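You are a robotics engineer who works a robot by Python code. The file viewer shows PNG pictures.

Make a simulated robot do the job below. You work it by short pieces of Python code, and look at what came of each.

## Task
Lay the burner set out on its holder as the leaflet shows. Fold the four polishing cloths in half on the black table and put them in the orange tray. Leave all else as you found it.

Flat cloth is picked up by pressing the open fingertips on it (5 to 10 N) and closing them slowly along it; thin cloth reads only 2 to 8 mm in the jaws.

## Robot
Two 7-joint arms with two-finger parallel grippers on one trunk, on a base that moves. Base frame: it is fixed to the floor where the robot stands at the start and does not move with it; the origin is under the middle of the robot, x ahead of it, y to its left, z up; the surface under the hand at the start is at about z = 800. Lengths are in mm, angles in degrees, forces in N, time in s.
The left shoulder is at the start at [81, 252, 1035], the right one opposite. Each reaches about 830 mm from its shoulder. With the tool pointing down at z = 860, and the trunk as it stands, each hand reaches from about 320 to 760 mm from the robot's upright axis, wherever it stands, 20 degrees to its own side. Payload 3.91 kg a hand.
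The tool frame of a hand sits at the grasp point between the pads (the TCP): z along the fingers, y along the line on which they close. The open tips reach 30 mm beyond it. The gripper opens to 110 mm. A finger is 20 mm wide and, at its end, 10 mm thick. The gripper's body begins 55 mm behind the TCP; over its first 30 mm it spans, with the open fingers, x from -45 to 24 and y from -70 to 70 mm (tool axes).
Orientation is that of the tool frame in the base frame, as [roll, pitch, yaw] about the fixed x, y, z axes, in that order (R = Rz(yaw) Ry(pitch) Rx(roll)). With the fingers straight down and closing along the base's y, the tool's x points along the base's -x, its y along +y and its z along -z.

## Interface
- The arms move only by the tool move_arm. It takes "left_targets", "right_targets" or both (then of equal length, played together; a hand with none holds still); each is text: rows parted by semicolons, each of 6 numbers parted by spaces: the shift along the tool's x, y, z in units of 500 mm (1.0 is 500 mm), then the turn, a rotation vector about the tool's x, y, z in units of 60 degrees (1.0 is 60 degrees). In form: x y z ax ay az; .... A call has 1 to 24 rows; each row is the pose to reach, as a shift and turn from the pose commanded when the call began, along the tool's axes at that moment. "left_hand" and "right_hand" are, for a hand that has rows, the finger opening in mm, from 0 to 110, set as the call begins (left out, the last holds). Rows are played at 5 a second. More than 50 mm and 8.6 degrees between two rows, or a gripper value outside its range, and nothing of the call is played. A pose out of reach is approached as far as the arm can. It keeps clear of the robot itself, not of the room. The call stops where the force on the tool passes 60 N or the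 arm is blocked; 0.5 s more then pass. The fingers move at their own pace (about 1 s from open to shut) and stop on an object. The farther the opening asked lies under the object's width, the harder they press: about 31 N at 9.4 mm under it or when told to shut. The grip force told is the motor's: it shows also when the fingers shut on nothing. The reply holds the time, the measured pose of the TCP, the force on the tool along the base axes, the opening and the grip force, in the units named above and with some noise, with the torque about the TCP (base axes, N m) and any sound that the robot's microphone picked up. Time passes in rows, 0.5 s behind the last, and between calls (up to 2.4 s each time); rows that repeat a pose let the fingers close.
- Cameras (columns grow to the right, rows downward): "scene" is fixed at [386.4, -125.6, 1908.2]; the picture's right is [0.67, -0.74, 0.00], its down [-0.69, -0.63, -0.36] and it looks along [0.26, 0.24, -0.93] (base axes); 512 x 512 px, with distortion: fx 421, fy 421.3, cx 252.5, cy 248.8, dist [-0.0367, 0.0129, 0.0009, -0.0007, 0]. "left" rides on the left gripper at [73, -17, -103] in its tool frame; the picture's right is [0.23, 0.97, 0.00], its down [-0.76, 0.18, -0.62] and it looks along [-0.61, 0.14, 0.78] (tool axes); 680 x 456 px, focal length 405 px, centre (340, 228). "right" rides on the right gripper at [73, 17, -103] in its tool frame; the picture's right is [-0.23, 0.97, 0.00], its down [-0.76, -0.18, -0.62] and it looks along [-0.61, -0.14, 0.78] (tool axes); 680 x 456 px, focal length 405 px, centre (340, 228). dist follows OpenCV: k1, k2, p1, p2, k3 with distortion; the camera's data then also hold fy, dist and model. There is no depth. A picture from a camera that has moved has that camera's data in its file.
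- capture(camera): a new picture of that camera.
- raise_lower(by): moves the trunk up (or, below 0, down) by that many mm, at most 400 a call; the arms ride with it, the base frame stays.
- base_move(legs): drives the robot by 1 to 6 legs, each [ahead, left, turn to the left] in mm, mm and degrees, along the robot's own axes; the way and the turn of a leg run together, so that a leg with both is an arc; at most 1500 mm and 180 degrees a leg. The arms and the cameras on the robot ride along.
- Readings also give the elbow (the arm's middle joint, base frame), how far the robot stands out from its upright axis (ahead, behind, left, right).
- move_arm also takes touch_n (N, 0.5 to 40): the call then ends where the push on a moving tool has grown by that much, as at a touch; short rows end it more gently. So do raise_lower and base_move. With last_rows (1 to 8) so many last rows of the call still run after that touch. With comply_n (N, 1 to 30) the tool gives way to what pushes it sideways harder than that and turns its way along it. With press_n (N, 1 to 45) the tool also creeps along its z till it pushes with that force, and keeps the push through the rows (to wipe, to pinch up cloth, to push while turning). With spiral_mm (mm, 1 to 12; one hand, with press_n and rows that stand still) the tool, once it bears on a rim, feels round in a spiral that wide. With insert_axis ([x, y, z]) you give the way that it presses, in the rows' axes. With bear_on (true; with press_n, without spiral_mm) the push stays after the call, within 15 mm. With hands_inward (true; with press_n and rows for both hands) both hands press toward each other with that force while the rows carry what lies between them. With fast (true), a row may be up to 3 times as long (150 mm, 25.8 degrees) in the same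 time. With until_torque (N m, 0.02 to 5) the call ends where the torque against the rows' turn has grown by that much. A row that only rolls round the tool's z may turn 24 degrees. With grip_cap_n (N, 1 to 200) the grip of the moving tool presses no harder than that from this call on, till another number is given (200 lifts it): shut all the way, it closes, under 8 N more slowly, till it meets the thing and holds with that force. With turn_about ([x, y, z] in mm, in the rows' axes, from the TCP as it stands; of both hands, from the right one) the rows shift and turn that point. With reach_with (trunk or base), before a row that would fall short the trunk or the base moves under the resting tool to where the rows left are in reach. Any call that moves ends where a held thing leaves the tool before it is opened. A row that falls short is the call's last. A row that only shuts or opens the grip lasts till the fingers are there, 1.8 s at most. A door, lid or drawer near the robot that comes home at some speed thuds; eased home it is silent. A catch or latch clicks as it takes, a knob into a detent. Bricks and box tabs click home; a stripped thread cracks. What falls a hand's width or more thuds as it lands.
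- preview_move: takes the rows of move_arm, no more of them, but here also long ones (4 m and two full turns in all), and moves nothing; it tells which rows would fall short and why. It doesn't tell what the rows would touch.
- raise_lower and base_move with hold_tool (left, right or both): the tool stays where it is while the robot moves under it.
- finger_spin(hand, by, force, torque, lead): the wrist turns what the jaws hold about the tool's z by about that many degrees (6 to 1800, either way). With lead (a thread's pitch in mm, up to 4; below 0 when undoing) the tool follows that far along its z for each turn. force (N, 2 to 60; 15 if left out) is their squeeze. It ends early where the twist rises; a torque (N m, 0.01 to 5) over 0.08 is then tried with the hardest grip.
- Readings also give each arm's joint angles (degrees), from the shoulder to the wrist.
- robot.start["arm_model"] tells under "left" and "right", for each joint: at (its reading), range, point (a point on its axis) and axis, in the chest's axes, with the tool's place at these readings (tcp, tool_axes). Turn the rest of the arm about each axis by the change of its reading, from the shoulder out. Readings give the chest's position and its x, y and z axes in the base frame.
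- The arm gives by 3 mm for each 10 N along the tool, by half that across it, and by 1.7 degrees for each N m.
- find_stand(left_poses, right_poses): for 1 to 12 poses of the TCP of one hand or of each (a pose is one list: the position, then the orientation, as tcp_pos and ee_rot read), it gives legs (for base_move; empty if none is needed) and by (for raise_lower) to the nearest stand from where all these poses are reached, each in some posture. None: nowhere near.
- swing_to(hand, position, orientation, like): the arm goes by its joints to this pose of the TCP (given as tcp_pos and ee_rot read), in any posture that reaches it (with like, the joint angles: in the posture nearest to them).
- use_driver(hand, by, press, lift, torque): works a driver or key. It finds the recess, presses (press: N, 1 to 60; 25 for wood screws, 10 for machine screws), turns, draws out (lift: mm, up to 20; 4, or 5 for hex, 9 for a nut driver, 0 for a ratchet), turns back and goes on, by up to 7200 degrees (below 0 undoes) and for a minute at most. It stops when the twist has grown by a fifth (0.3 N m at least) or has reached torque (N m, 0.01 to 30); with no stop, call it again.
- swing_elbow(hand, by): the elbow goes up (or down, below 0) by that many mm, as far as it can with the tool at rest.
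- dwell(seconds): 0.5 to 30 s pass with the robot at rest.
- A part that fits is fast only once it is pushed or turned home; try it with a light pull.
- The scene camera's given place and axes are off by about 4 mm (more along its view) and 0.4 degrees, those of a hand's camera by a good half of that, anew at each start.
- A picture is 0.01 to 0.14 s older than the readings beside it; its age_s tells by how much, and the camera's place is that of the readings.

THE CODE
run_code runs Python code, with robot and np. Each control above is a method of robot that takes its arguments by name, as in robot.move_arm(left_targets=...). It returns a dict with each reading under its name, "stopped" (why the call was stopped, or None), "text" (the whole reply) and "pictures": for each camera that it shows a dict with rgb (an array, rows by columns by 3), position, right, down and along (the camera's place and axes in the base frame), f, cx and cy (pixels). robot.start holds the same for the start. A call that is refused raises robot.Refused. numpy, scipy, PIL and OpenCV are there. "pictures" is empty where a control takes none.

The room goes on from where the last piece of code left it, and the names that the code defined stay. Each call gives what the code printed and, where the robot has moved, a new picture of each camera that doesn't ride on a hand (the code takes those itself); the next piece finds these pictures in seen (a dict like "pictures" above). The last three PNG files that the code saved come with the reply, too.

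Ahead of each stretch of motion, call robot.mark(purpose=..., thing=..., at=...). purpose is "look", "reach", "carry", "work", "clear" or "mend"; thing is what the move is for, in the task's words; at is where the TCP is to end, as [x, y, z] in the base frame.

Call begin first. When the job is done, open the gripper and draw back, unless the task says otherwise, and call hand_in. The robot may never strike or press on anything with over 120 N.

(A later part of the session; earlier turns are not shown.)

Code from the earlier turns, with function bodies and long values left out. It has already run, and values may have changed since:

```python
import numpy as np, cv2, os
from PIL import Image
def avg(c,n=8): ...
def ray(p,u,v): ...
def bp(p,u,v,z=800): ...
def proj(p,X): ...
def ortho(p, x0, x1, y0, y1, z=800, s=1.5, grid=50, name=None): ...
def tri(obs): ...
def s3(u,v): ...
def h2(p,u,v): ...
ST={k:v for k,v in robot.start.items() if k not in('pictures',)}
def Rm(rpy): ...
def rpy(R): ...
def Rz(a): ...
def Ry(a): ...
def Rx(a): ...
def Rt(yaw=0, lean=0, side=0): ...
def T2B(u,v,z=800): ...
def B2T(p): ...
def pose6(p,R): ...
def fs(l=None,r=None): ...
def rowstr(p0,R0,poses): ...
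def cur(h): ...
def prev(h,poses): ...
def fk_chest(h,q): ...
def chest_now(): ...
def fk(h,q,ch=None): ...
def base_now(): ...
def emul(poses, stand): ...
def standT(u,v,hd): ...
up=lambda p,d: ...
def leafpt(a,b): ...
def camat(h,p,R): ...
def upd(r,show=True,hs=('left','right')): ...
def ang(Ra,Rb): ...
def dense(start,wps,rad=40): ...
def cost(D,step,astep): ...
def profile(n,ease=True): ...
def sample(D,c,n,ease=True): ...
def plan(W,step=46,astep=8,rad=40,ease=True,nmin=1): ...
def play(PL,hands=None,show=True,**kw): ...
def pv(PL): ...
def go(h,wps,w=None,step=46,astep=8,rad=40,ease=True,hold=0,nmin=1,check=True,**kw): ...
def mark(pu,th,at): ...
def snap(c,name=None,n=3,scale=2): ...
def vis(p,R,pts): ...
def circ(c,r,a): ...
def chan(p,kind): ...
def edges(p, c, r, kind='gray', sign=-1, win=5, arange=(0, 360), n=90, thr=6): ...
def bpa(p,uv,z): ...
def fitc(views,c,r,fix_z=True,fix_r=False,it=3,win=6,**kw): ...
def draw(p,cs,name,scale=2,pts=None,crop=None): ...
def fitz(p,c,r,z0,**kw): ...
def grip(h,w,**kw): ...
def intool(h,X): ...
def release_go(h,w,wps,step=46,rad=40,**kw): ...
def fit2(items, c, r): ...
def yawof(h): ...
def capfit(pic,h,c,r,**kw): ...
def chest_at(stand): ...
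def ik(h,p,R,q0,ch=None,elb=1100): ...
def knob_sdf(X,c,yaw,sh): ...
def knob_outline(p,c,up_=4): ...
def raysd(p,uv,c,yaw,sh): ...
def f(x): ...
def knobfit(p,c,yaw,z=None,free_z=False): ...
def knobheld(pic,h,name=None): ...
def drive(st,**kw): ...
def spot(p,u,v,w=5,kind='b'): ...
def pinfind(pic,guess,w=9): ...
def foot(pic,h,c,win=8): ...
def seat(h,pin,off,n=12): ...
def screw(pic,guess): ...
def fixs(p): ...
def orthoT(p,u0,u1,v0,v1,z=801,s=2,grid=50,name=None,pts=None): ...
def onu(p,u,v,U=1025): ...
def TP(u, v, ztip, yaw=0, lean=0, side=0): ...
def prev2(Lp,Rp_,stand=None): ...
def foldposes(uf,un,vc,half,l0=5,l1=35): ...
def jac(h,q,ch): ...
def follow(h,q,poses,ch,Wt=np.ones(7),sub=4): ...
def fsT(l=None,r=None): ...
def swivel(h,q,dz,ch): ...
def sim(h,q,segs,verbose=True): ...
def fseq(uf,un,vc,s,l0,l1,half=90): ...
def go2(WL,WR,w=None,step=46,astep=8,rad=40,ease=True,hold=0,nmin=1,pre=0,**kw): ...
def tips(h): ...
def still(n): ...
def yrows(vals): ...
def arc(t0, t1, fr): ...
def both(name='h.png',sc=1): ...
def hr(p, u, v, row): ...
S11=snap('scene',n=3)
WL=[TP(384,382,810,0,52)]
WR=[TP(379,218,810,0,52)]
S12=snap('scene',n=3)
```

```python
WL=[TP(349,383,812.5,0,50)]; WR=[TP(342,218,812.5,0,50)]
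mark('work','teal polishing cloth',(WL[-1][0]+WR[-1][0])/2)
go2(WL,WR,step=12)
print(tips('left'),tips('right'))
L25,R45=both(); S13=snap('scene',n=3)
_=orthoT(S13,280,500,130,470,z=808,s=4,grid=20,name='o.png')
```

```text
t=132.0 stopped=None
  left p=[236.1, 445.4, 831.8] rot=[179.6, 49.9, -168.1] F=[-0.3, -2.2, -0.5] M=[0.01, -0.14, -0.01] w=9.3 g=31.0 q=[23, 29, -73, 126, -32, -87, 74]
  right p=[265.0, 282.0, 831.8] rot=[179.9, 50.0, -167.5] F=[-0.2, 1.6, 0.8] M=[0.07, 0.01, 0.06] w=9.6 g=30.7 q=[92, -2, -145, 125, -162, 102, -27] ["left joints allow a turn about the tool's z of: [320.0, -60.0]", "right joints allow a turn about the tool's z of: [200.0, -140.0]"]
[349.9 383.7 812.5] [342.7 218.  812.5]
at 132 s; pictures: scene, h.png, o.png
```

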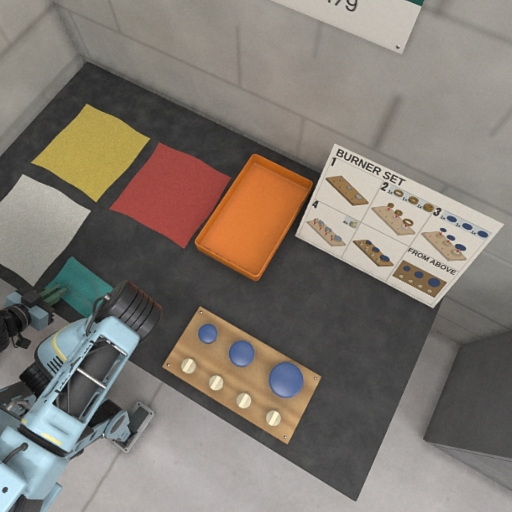

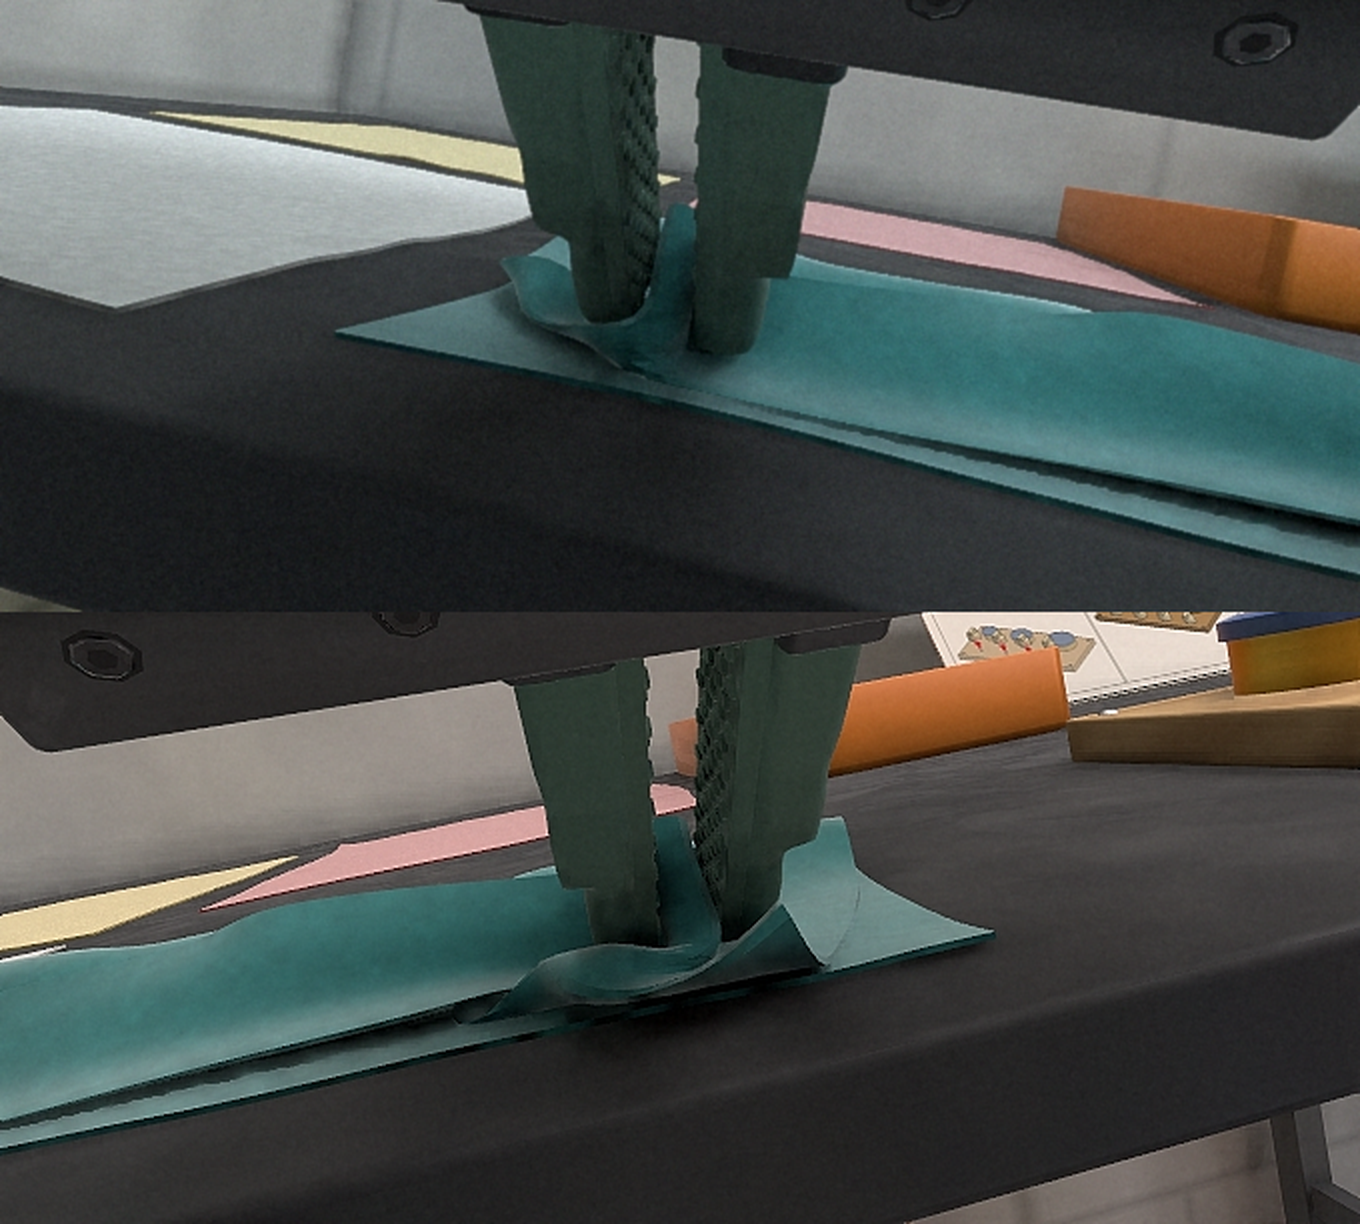

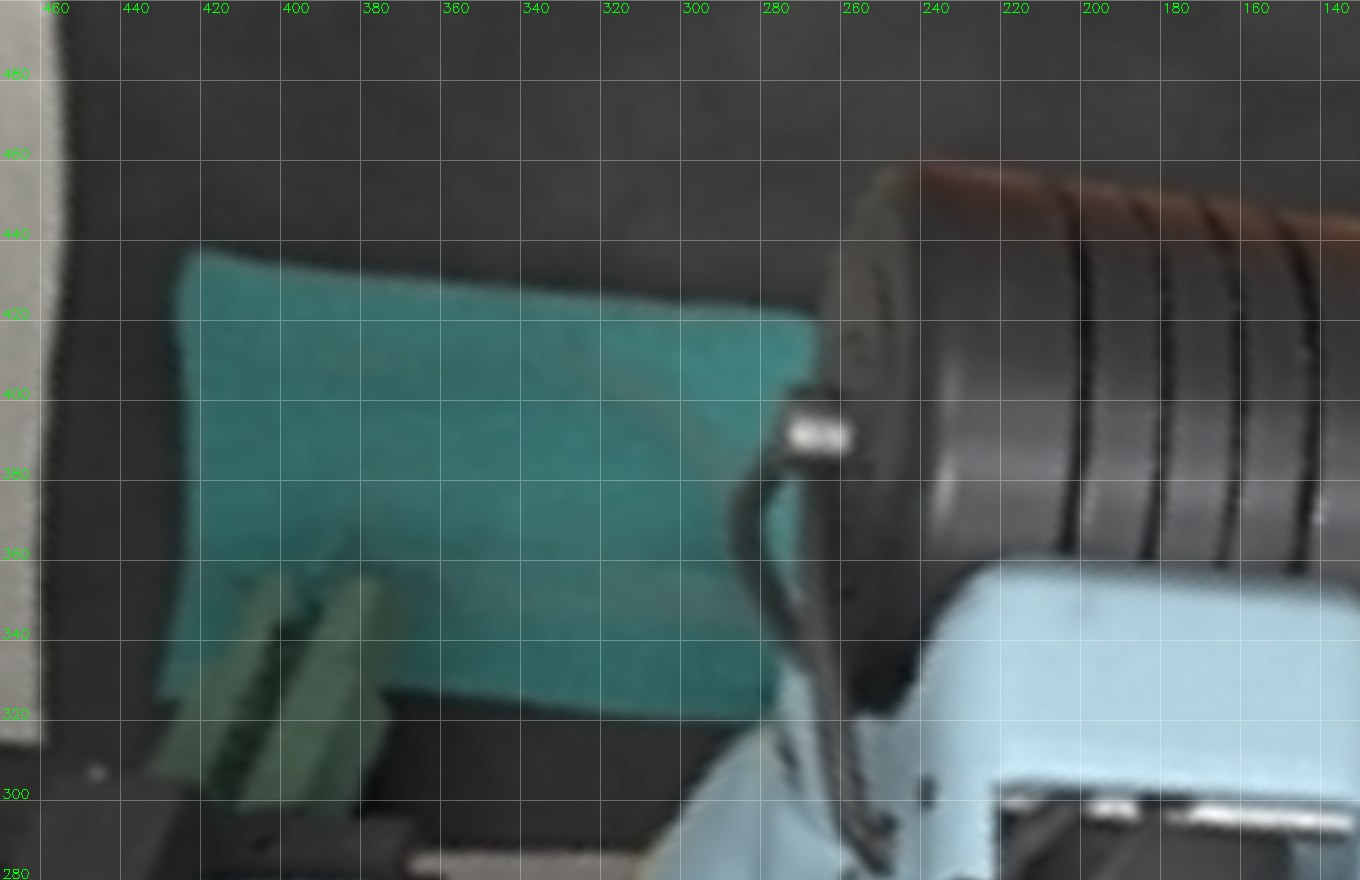

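```python
for l in (50,46,42,38):
    WL=[TP(385,382,868,0,l),TP(440,381,906,0,l),TP(420,382,872,0,l),TP(410,382,835,0,l),TP(408,382,812.5,0,l)]
    WR=[TP(382,219,868,0,l),TP(440,219,906,0,l),TP(420,218,872,0,l),TP(410,218,835,0,l),TP(408,218,812.5,0,l)]
    t=pv(plan({'left':WL,'right':WR},24,8,12)); print(l,t[:160])
    if 'every row' in t: break
LL=l
mark('mend','teal polishing cloth',(WL[-1][0]+WR[-1][0])/2)
go2(WL,WR,step=24,rad=12)
print(tips('left'),tips('right'))
L26,R46=both(); S14=snap('scene',n=3)
_=orthoT(S14,280,500,130,470,z=808,s=4,grid=20,name='o.png')
```

```text
50 every row is in reach
t=135.4 stopped=None
  left p=[292.4, 457.2, 831.9] rot=[-179.7, 50.2, -167.1] F=[-0.2, -1.1, -0.4] M=[0.04, -0.08, 0.02] w=9.3 g=31.0 q=[27, 27, -68, 121, -25, -83, 72]
  right p=[328.6, 296.1, 832.3] rot=[180.0, 49.9, -167.7] F=[-0.1, 0.4, 0.7] M=[0.02, 0.02, 0.02] w=9.6 g=30.4 q=[98, 2, -144, 119, -162, 91, -32] ["left joints allow a turn about the tool's z of: [320.0, -110.0]", "right joints allow a turn about the tool's z of: [200.0, -140.0]"]
[407.5 383.1 812.7] [407.8 217.9 813. ]
at 135 s; pictures: scene, h.png, o.png
```

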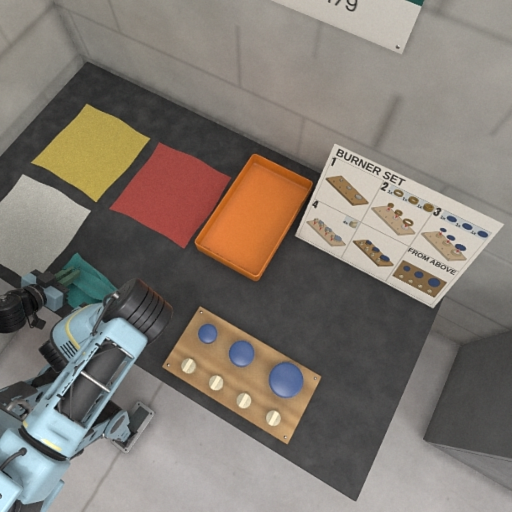

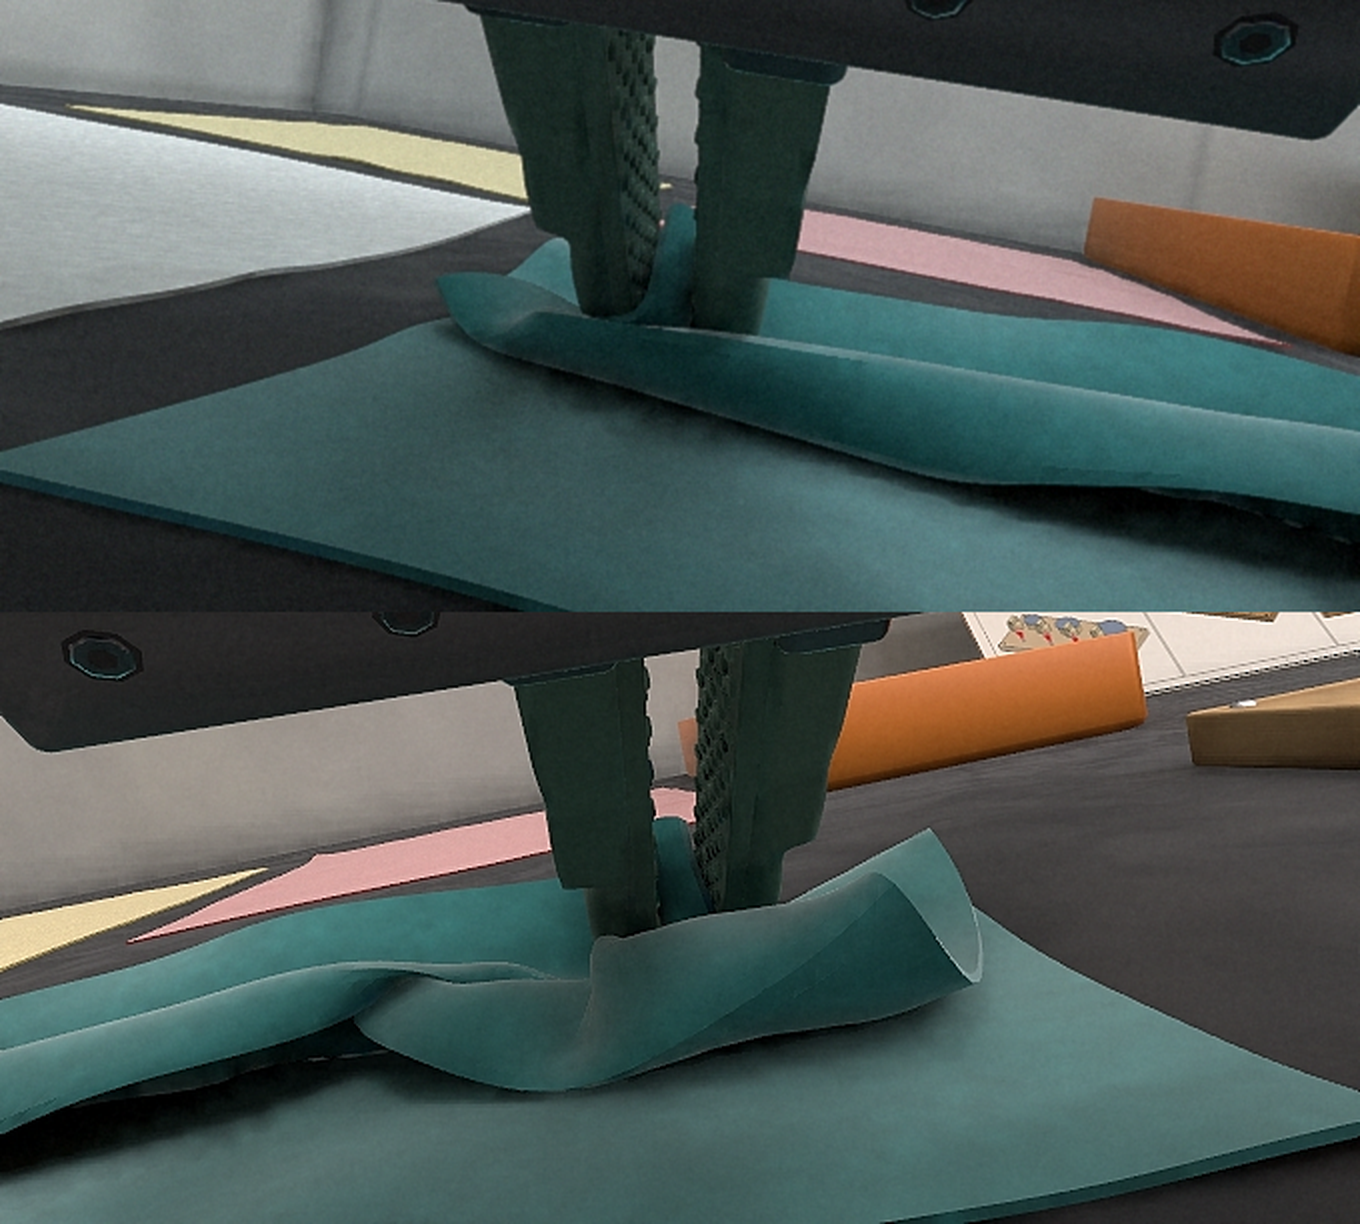

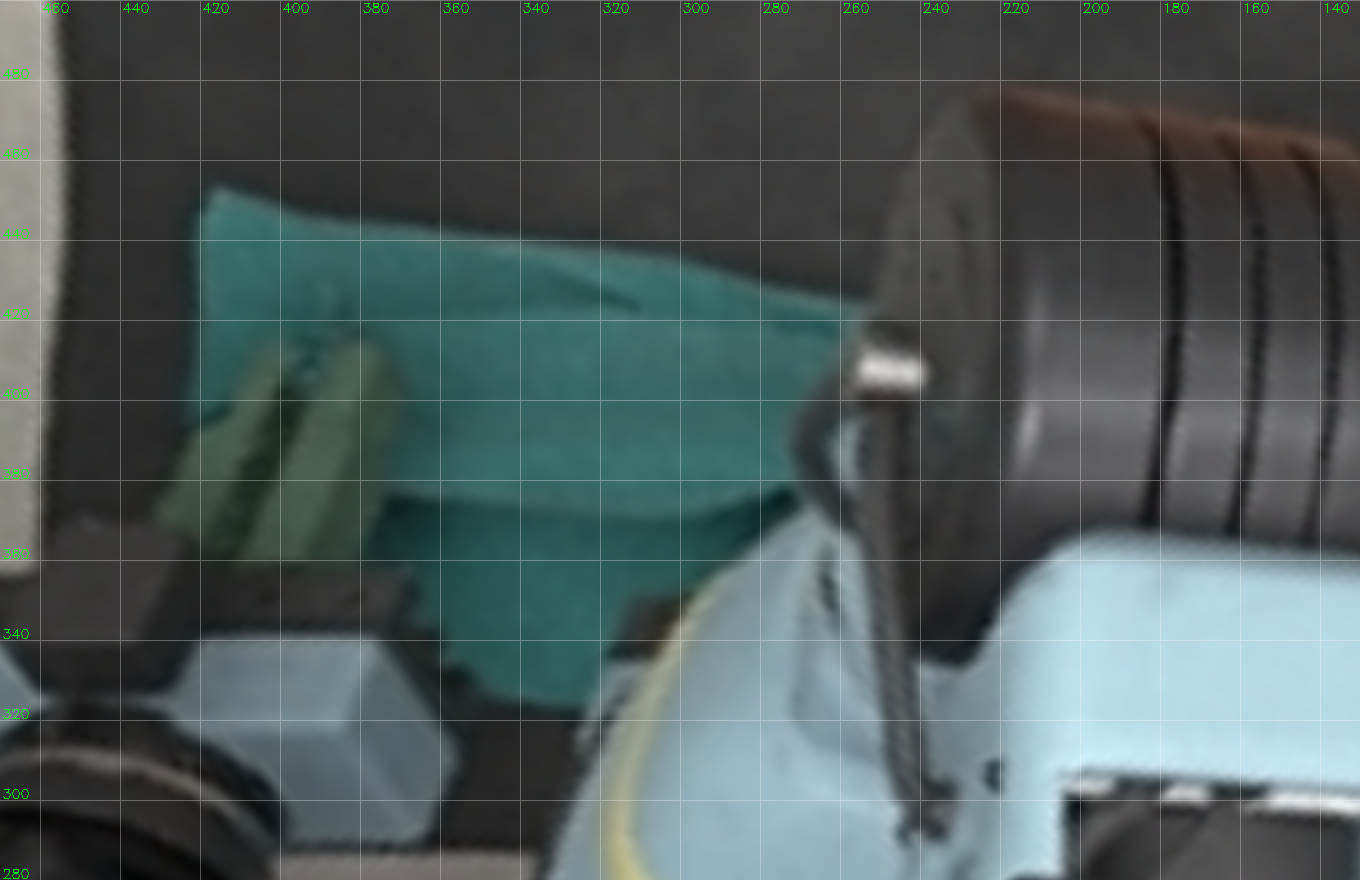

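```python
WL=[TP(440,380,872,0,35),TP(510,376,880,0,18),TP(565,373,835,0,4),TP(586,372,805,0,0)]
WR=[TP(436,219,872,0,35),TP(505,215,880,0,18),TP(560,212,835,0,4),TP(580,211,805,0,0)]
mark('mend','teal polishing cloth',(WL[-1][0]+WR[-1][0])/2)
go2(WL,WR,step=26,rad=25)
print(tips('left'),tips('right'))
L27,R47=both(); S15=snap('scene',n=3)
_=orthoT(S15,280,640,130,470,z=801,s=3,grid=20,name='o.png')
```

```text
t=139.1 stopped=None
  left p=[491.2, 490.0, 834.5] rot=[-179.9, -0.1, -167.4] F=[0.1, 0.0, 1.3] M=[-0.03, -0.08, 0.0] w=9.3 g=31.0 q=[63, 1, -43, 56, 32, -94, 34]
  right p=[520.1, 330.7, 835.5] rot=[-179.9, 0.2, -167.5] F=[-0.2, -0.1, 0.2] M=[0.02, -0.01, 0.0] w=9.6 g=30.5 q=[97, 8, -119, 59, -81, 60, -129] ["left joints allow a turn about the tool's z of: [220.0, -150.0]", "right joints allow a turn about the tool's z of: [310.0, -40.0]"]
[585.6 372.  804.5] [579.5 210.2 805.5]
at 139 s; pictures: scene, h.png, o.png
```

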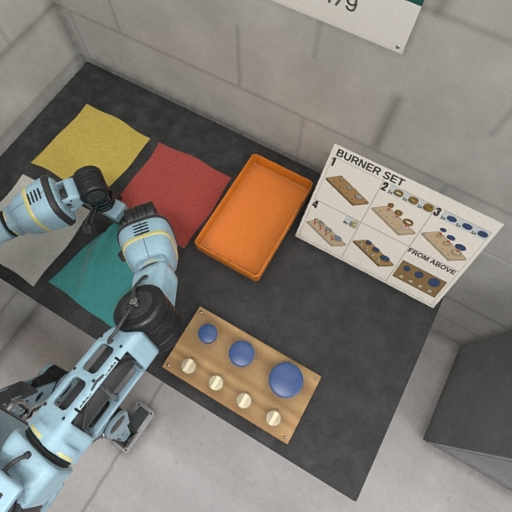

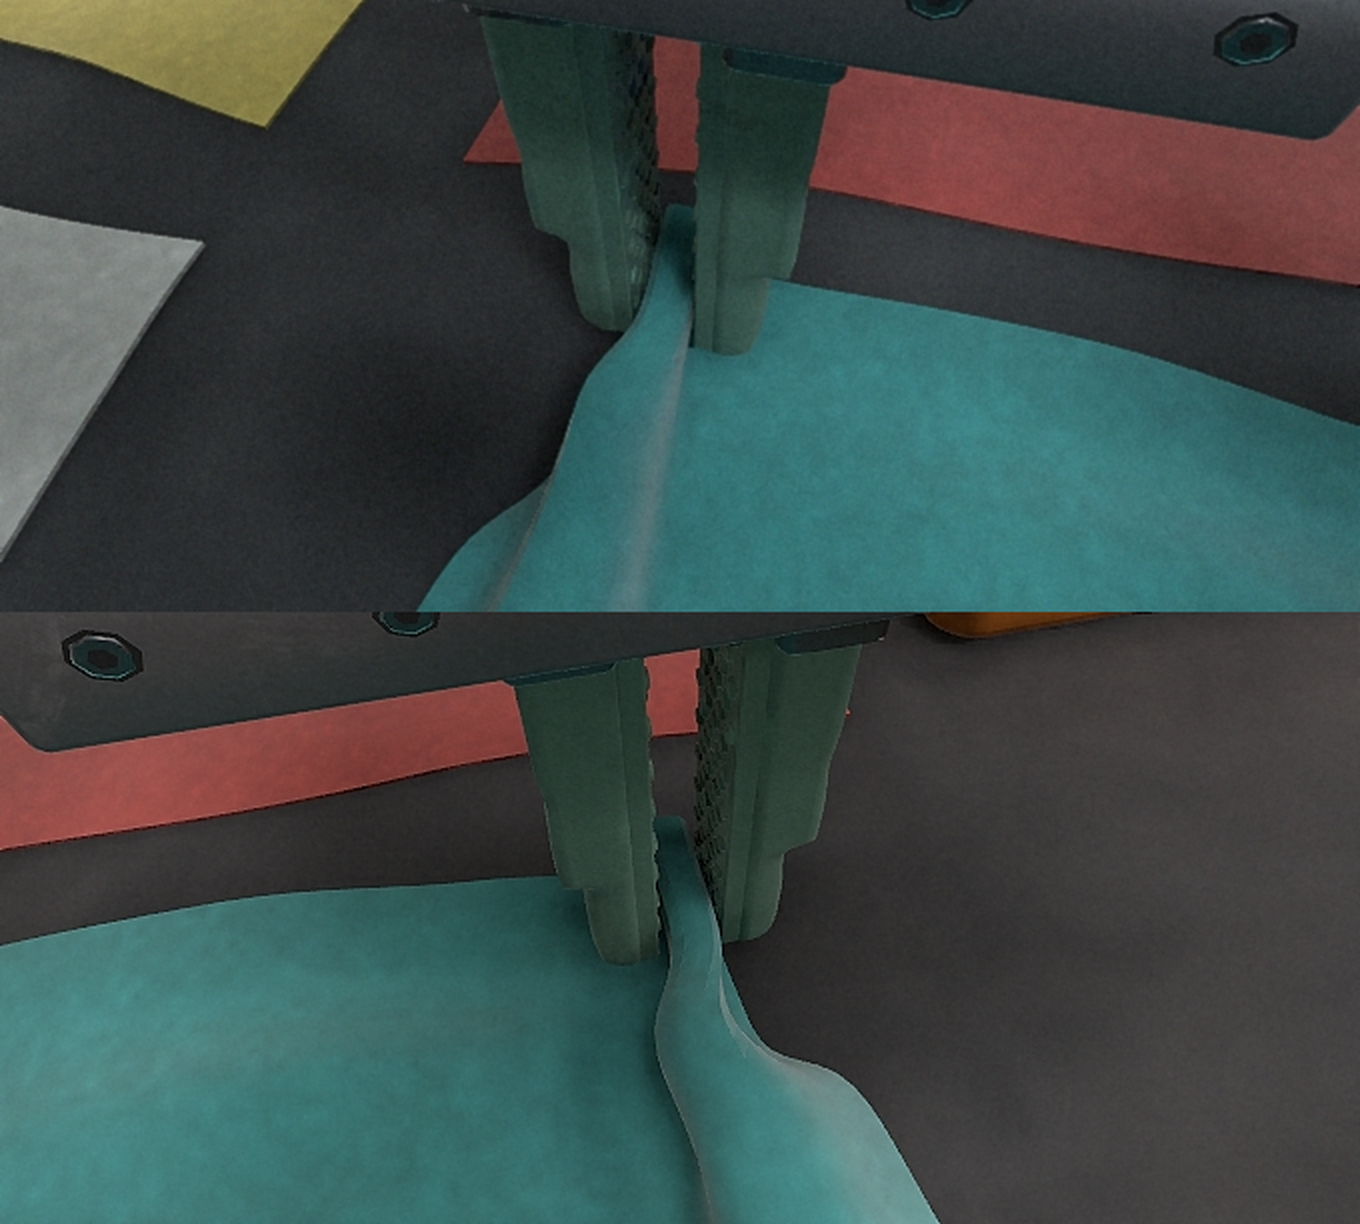

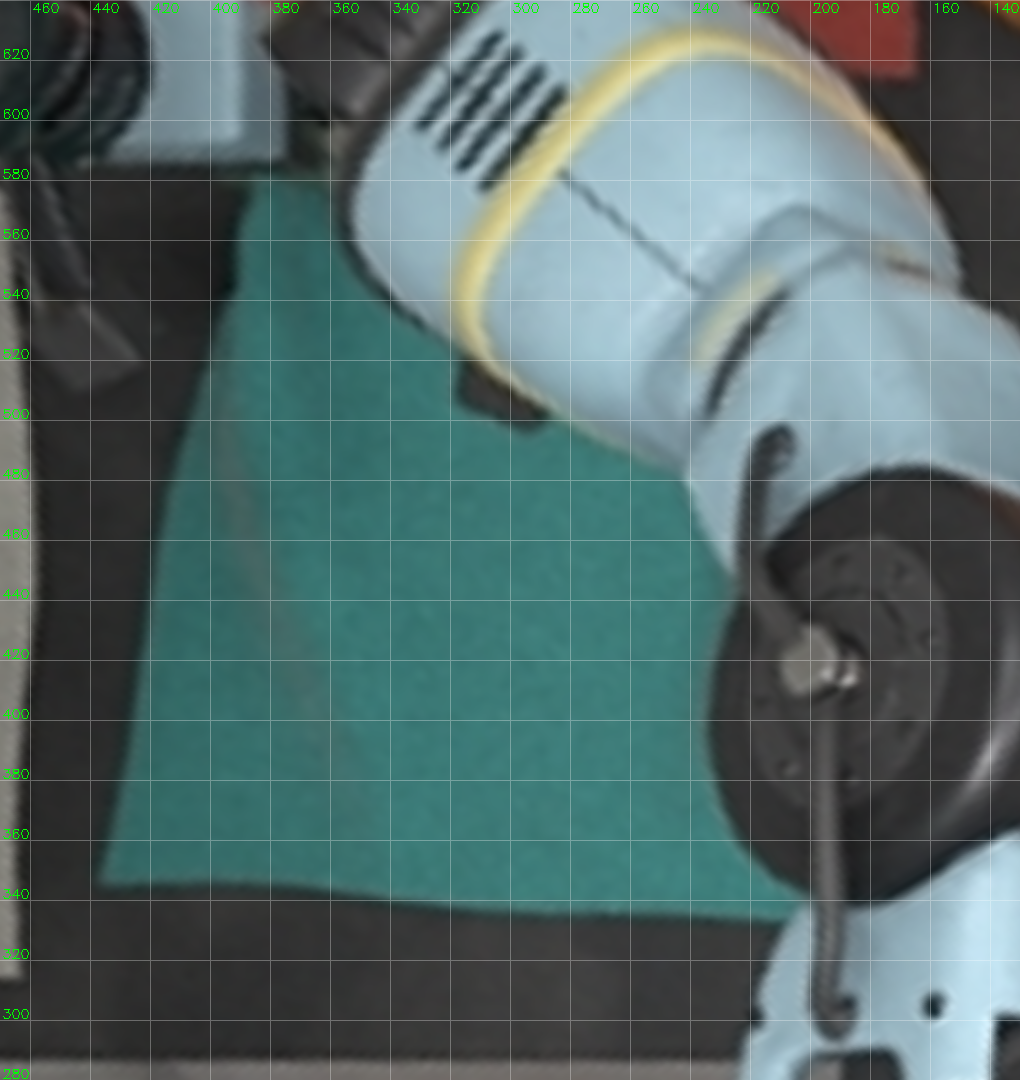

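```python
PL={'left':[TP(586,380,804),TP(586,388,804),TP(586,392,805),TP(582,393,825),TP(574,393,855)],'right':[TP(580,202,804),TP(580,194,804),TP(580,190,805),TP(576,189,825),TP(568,189,855)]}
mark('clear','teal polishing cloth',(PL['left'][-1][0]+PL['right'][-1][0])/2)
play(PL,{'left':60,'right':60},grip_cap_n=200)
L28,R48=both(); S16=snap('scene',n=3)
_=orthoT(S16,280,640,130,470,z=801,s=3,grid=20,name='o.png')
```

```text
t=141.1 stopped=None
  left p=[475.6, 507.2, 885.2] rot=[179.9, 0.1, -167.9] F=[-0.4, 0.0, 0.4] M=[0.0, -0.04, 0.0] w=60.5 g=0.0 q=[62, 6, -41, 69, 34, -104, 36]
  right p=[513.7, 307.5, 884.1] rot=[-179.9, 0.1, -167.6] F=[-0.2, -0.1, 0.2] M=[0.03, -0.02, 0.0] w=60.1 g=0.0 q=[103, 15, -118, 72, -81, 63, -125] ["left joints allow a turn about the tool's z of: [220.0, -160.0]", "right joints allow a turn about the tool's z of: [300.0, -40.0]"]
at 141 s; pictures: scene, h.png, o.png
```

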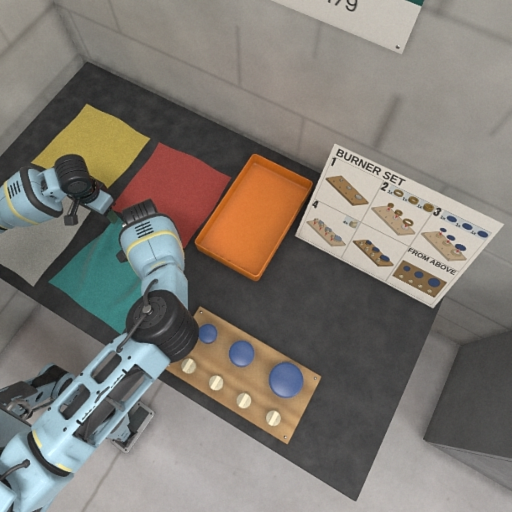

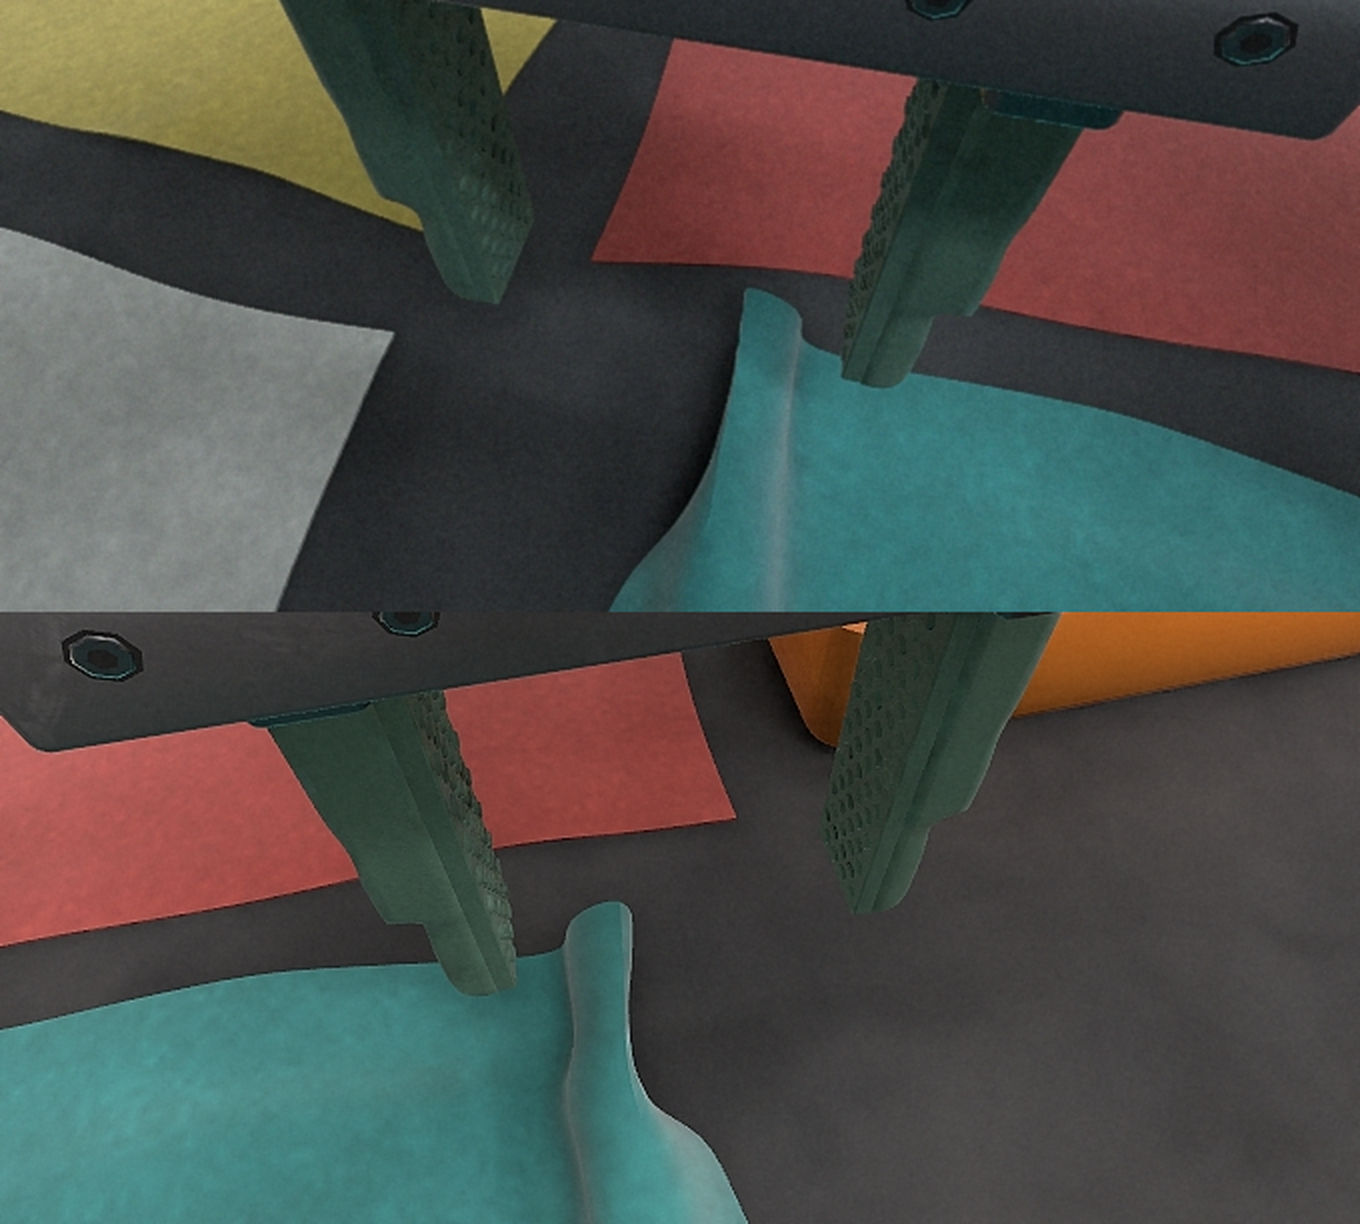

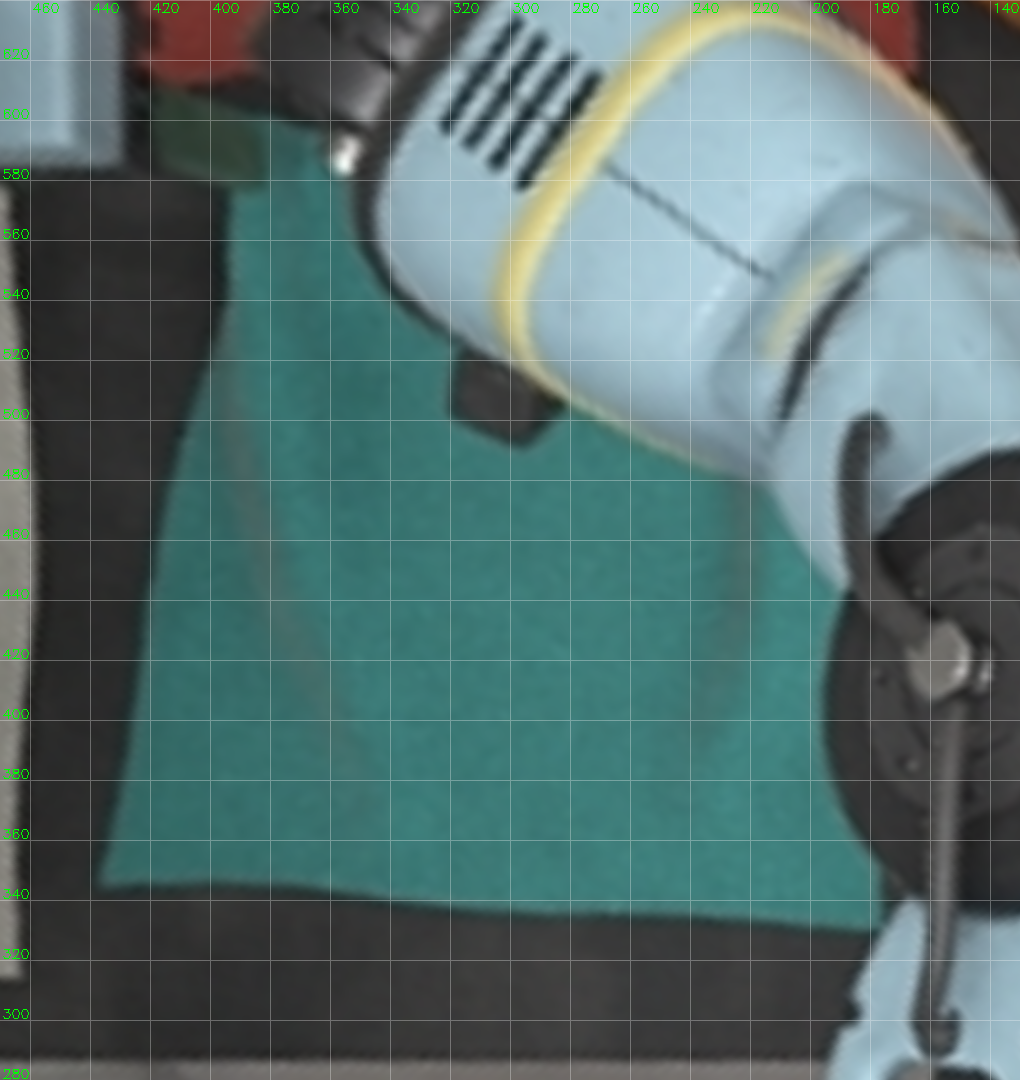

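```python
WL=[TP(469,401,850,-90)]; WR=[TP(461,183,850,-90)]
mark('reach','teal polishing cloth',(WL[-1][0]+WR[-1][0])/2)
go2(WL,WR,w=44)
print(tips('left'),tips('right'),B2T(ST['left_elbow']),B2T(ST['right_elbow']))
L29=snap('left',None,n=2); R49=snap('right',None,n=2)
a=orthoT(L29,320,620,260,450,s=3.6,grid=20); b=orthoT(R49,320,620,90,280,s=3.6,grid=20)
Image.fromarray(np.hstack([a,b])).save('o.png')
Image.fromarray(np.vstack([L29['rgb'][::-1,::-1][150:],R49['rgb'][::-1,::-1][150:]])).resize((1020,918),Image.LANCZOS).save('h.png')
```

```text
t=144.0 stopped=None
  left p=[370.5, 492.5, 880.1] rot=[179.9, -0.4, 102.8] F=[-0.8, -0.1, -0.4] M=[0.02, -0.09, 0.0] w=44.3 g=0.0 q=[60, 22, -59, 98, 50, -104, -30]
  right p=[410.4, 278.5, 880.5] rot=[-180.0, 0.0, 102.6] F=[-0.2, -0.2, 0.0] M=[0.04, -0.02, 0.0] w=44.0 g=0.2 q=[111, 21, -128, 100, -90, 54, -13] ["left joints allow a turn about the tool's z of: [150.0, -210.0]", "right joints allow a turn about the tool's z of: [190.0, -150.0]"]
[468.4 400.8 850.1] [461.  183.1 850.5] [ 293.3  648.8 1019. ] [ 377.4  -54.  1250.2]
at 144 s; pictures: scene, o.png, h.png
```

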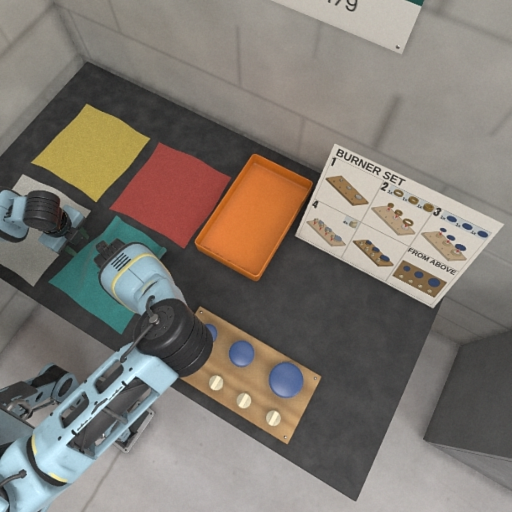

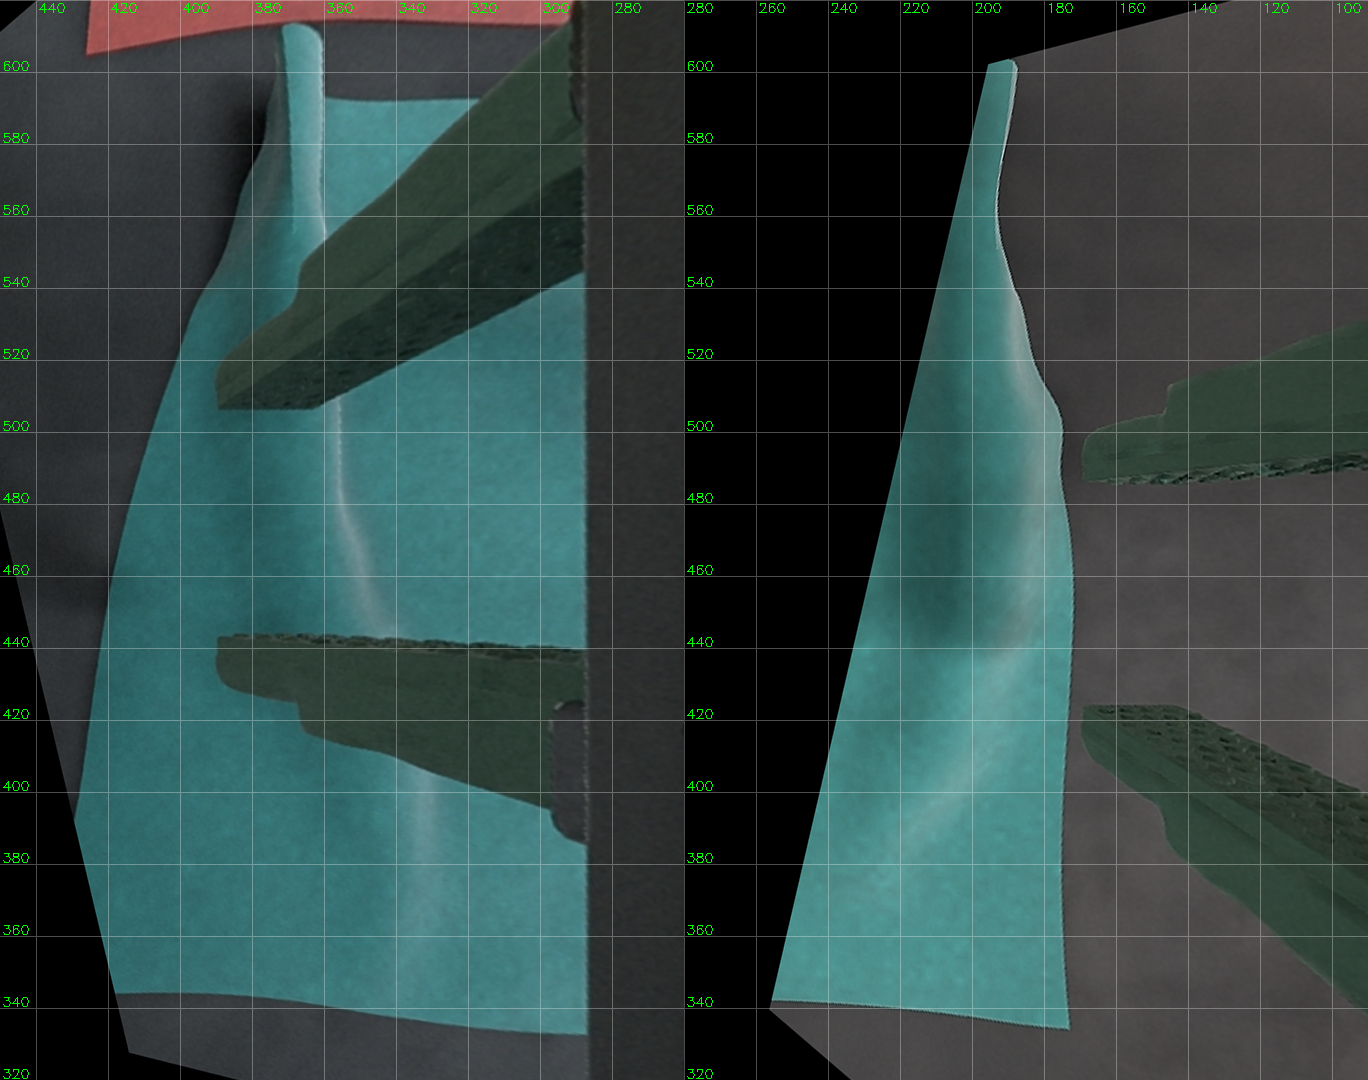

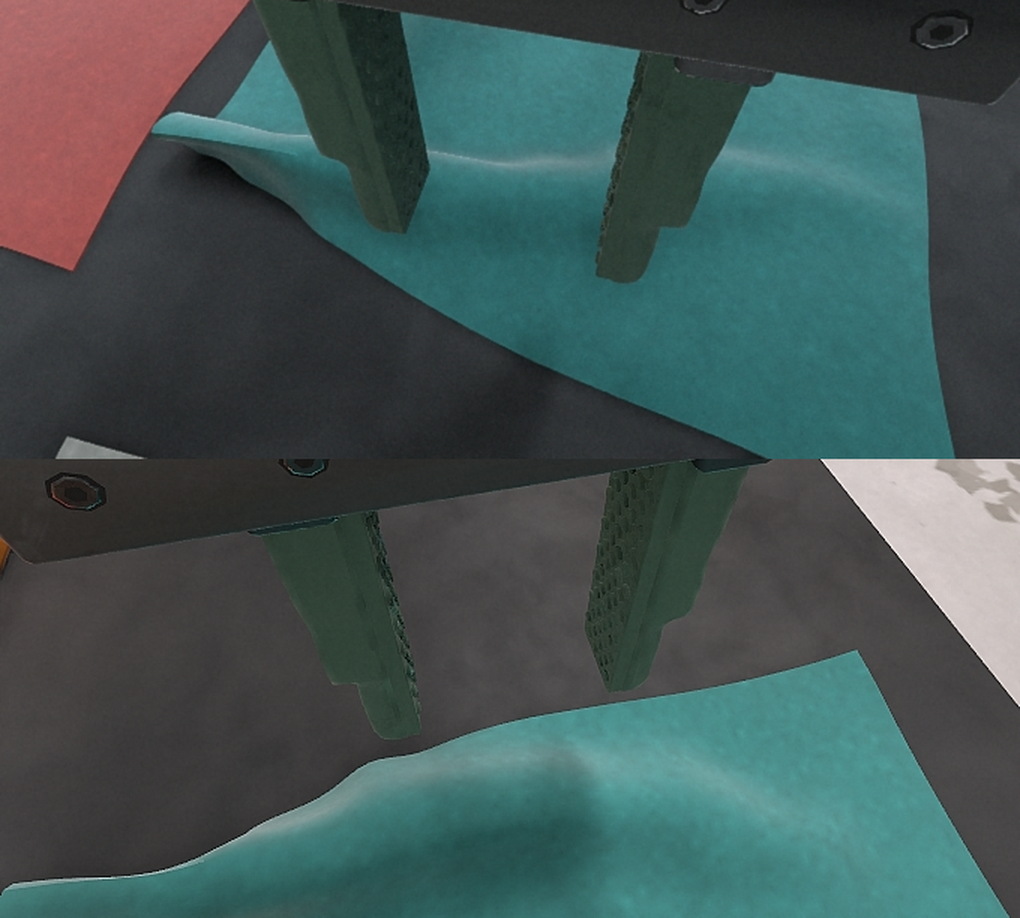

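```python
a=TP(468,403,804,-90); b=TP(462,185,804,-90)
mark('reach','teal polishing cloth',(a[0]+b[0])/2)
go2([a],[b],step=22)
def xrows(vals): return '; '.join('%.5f 0 0 0 0 0'%(v/500) for v in vals)
sp=np.array([0,0,4,8,9])
mark('work','teal polishing cloth',(a[0]+b[0])/2)
upd(robot.move_arm(left_targets=xrows(sp),right_targets=xrows(-sp),press_n=6))
print(tips('left'),tips('right'))
L30,R50=both()
```

```text
t=145.3 stopped=None
  left p=[369.6, 494.4, 834.3] rot=[-179.9, 0.3, 102.4] F=[-0.6, -0.3, 0.1] M=[0.03, -0.08, 0.0] w=44.3 g=0.1 q=[57, 22, -61, 94, 47, -97, -33]
  right p=[410.7, 281.0, 834.6] rot=[-179.9, 0.1, 102.3] F=[-0.2, -0.2, 0.2] M=[0.05, -0.01, 0.0] w=44.0 g=0.0 q=[104, 19, -127, 95, -94, 53, -13] ["left joints allow a turn about the tool's z of: [150.0, -220.0]", "right joints allow a turn about the tool's z of: [190.0, -160.0]"]
t=146.5 stopped=None
  left p=[368.8, 501.0, 830.5] rot=[-179.8, 0.8, 102.5] F=[0.5, -4.8, 7.0] M=[-0.12, 0.03, 0.07] w=44.6 g=0.1 q=[56, 23, -60, 94, 48, -96, -34]
  right p=[412.2, 275.4, 831.6] rot=[180.0, -0.4, 102.5] F=[-1.8, 4.5, 7.2] M=[0.16, 0.02, -0.01] w=44.0 g=0.1 q=[104, 20, -127, 95, -95, 53, -13] ["left joints allow a turn about the tool's z of: [150.0, -220.0]", "right joints allow a turn about the tool's z of: [190.0, -150.0]"]
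[468.4 408.9 800.5] [462.  179.9 801.6]
at 147 s; pictures: scene, h.png
```

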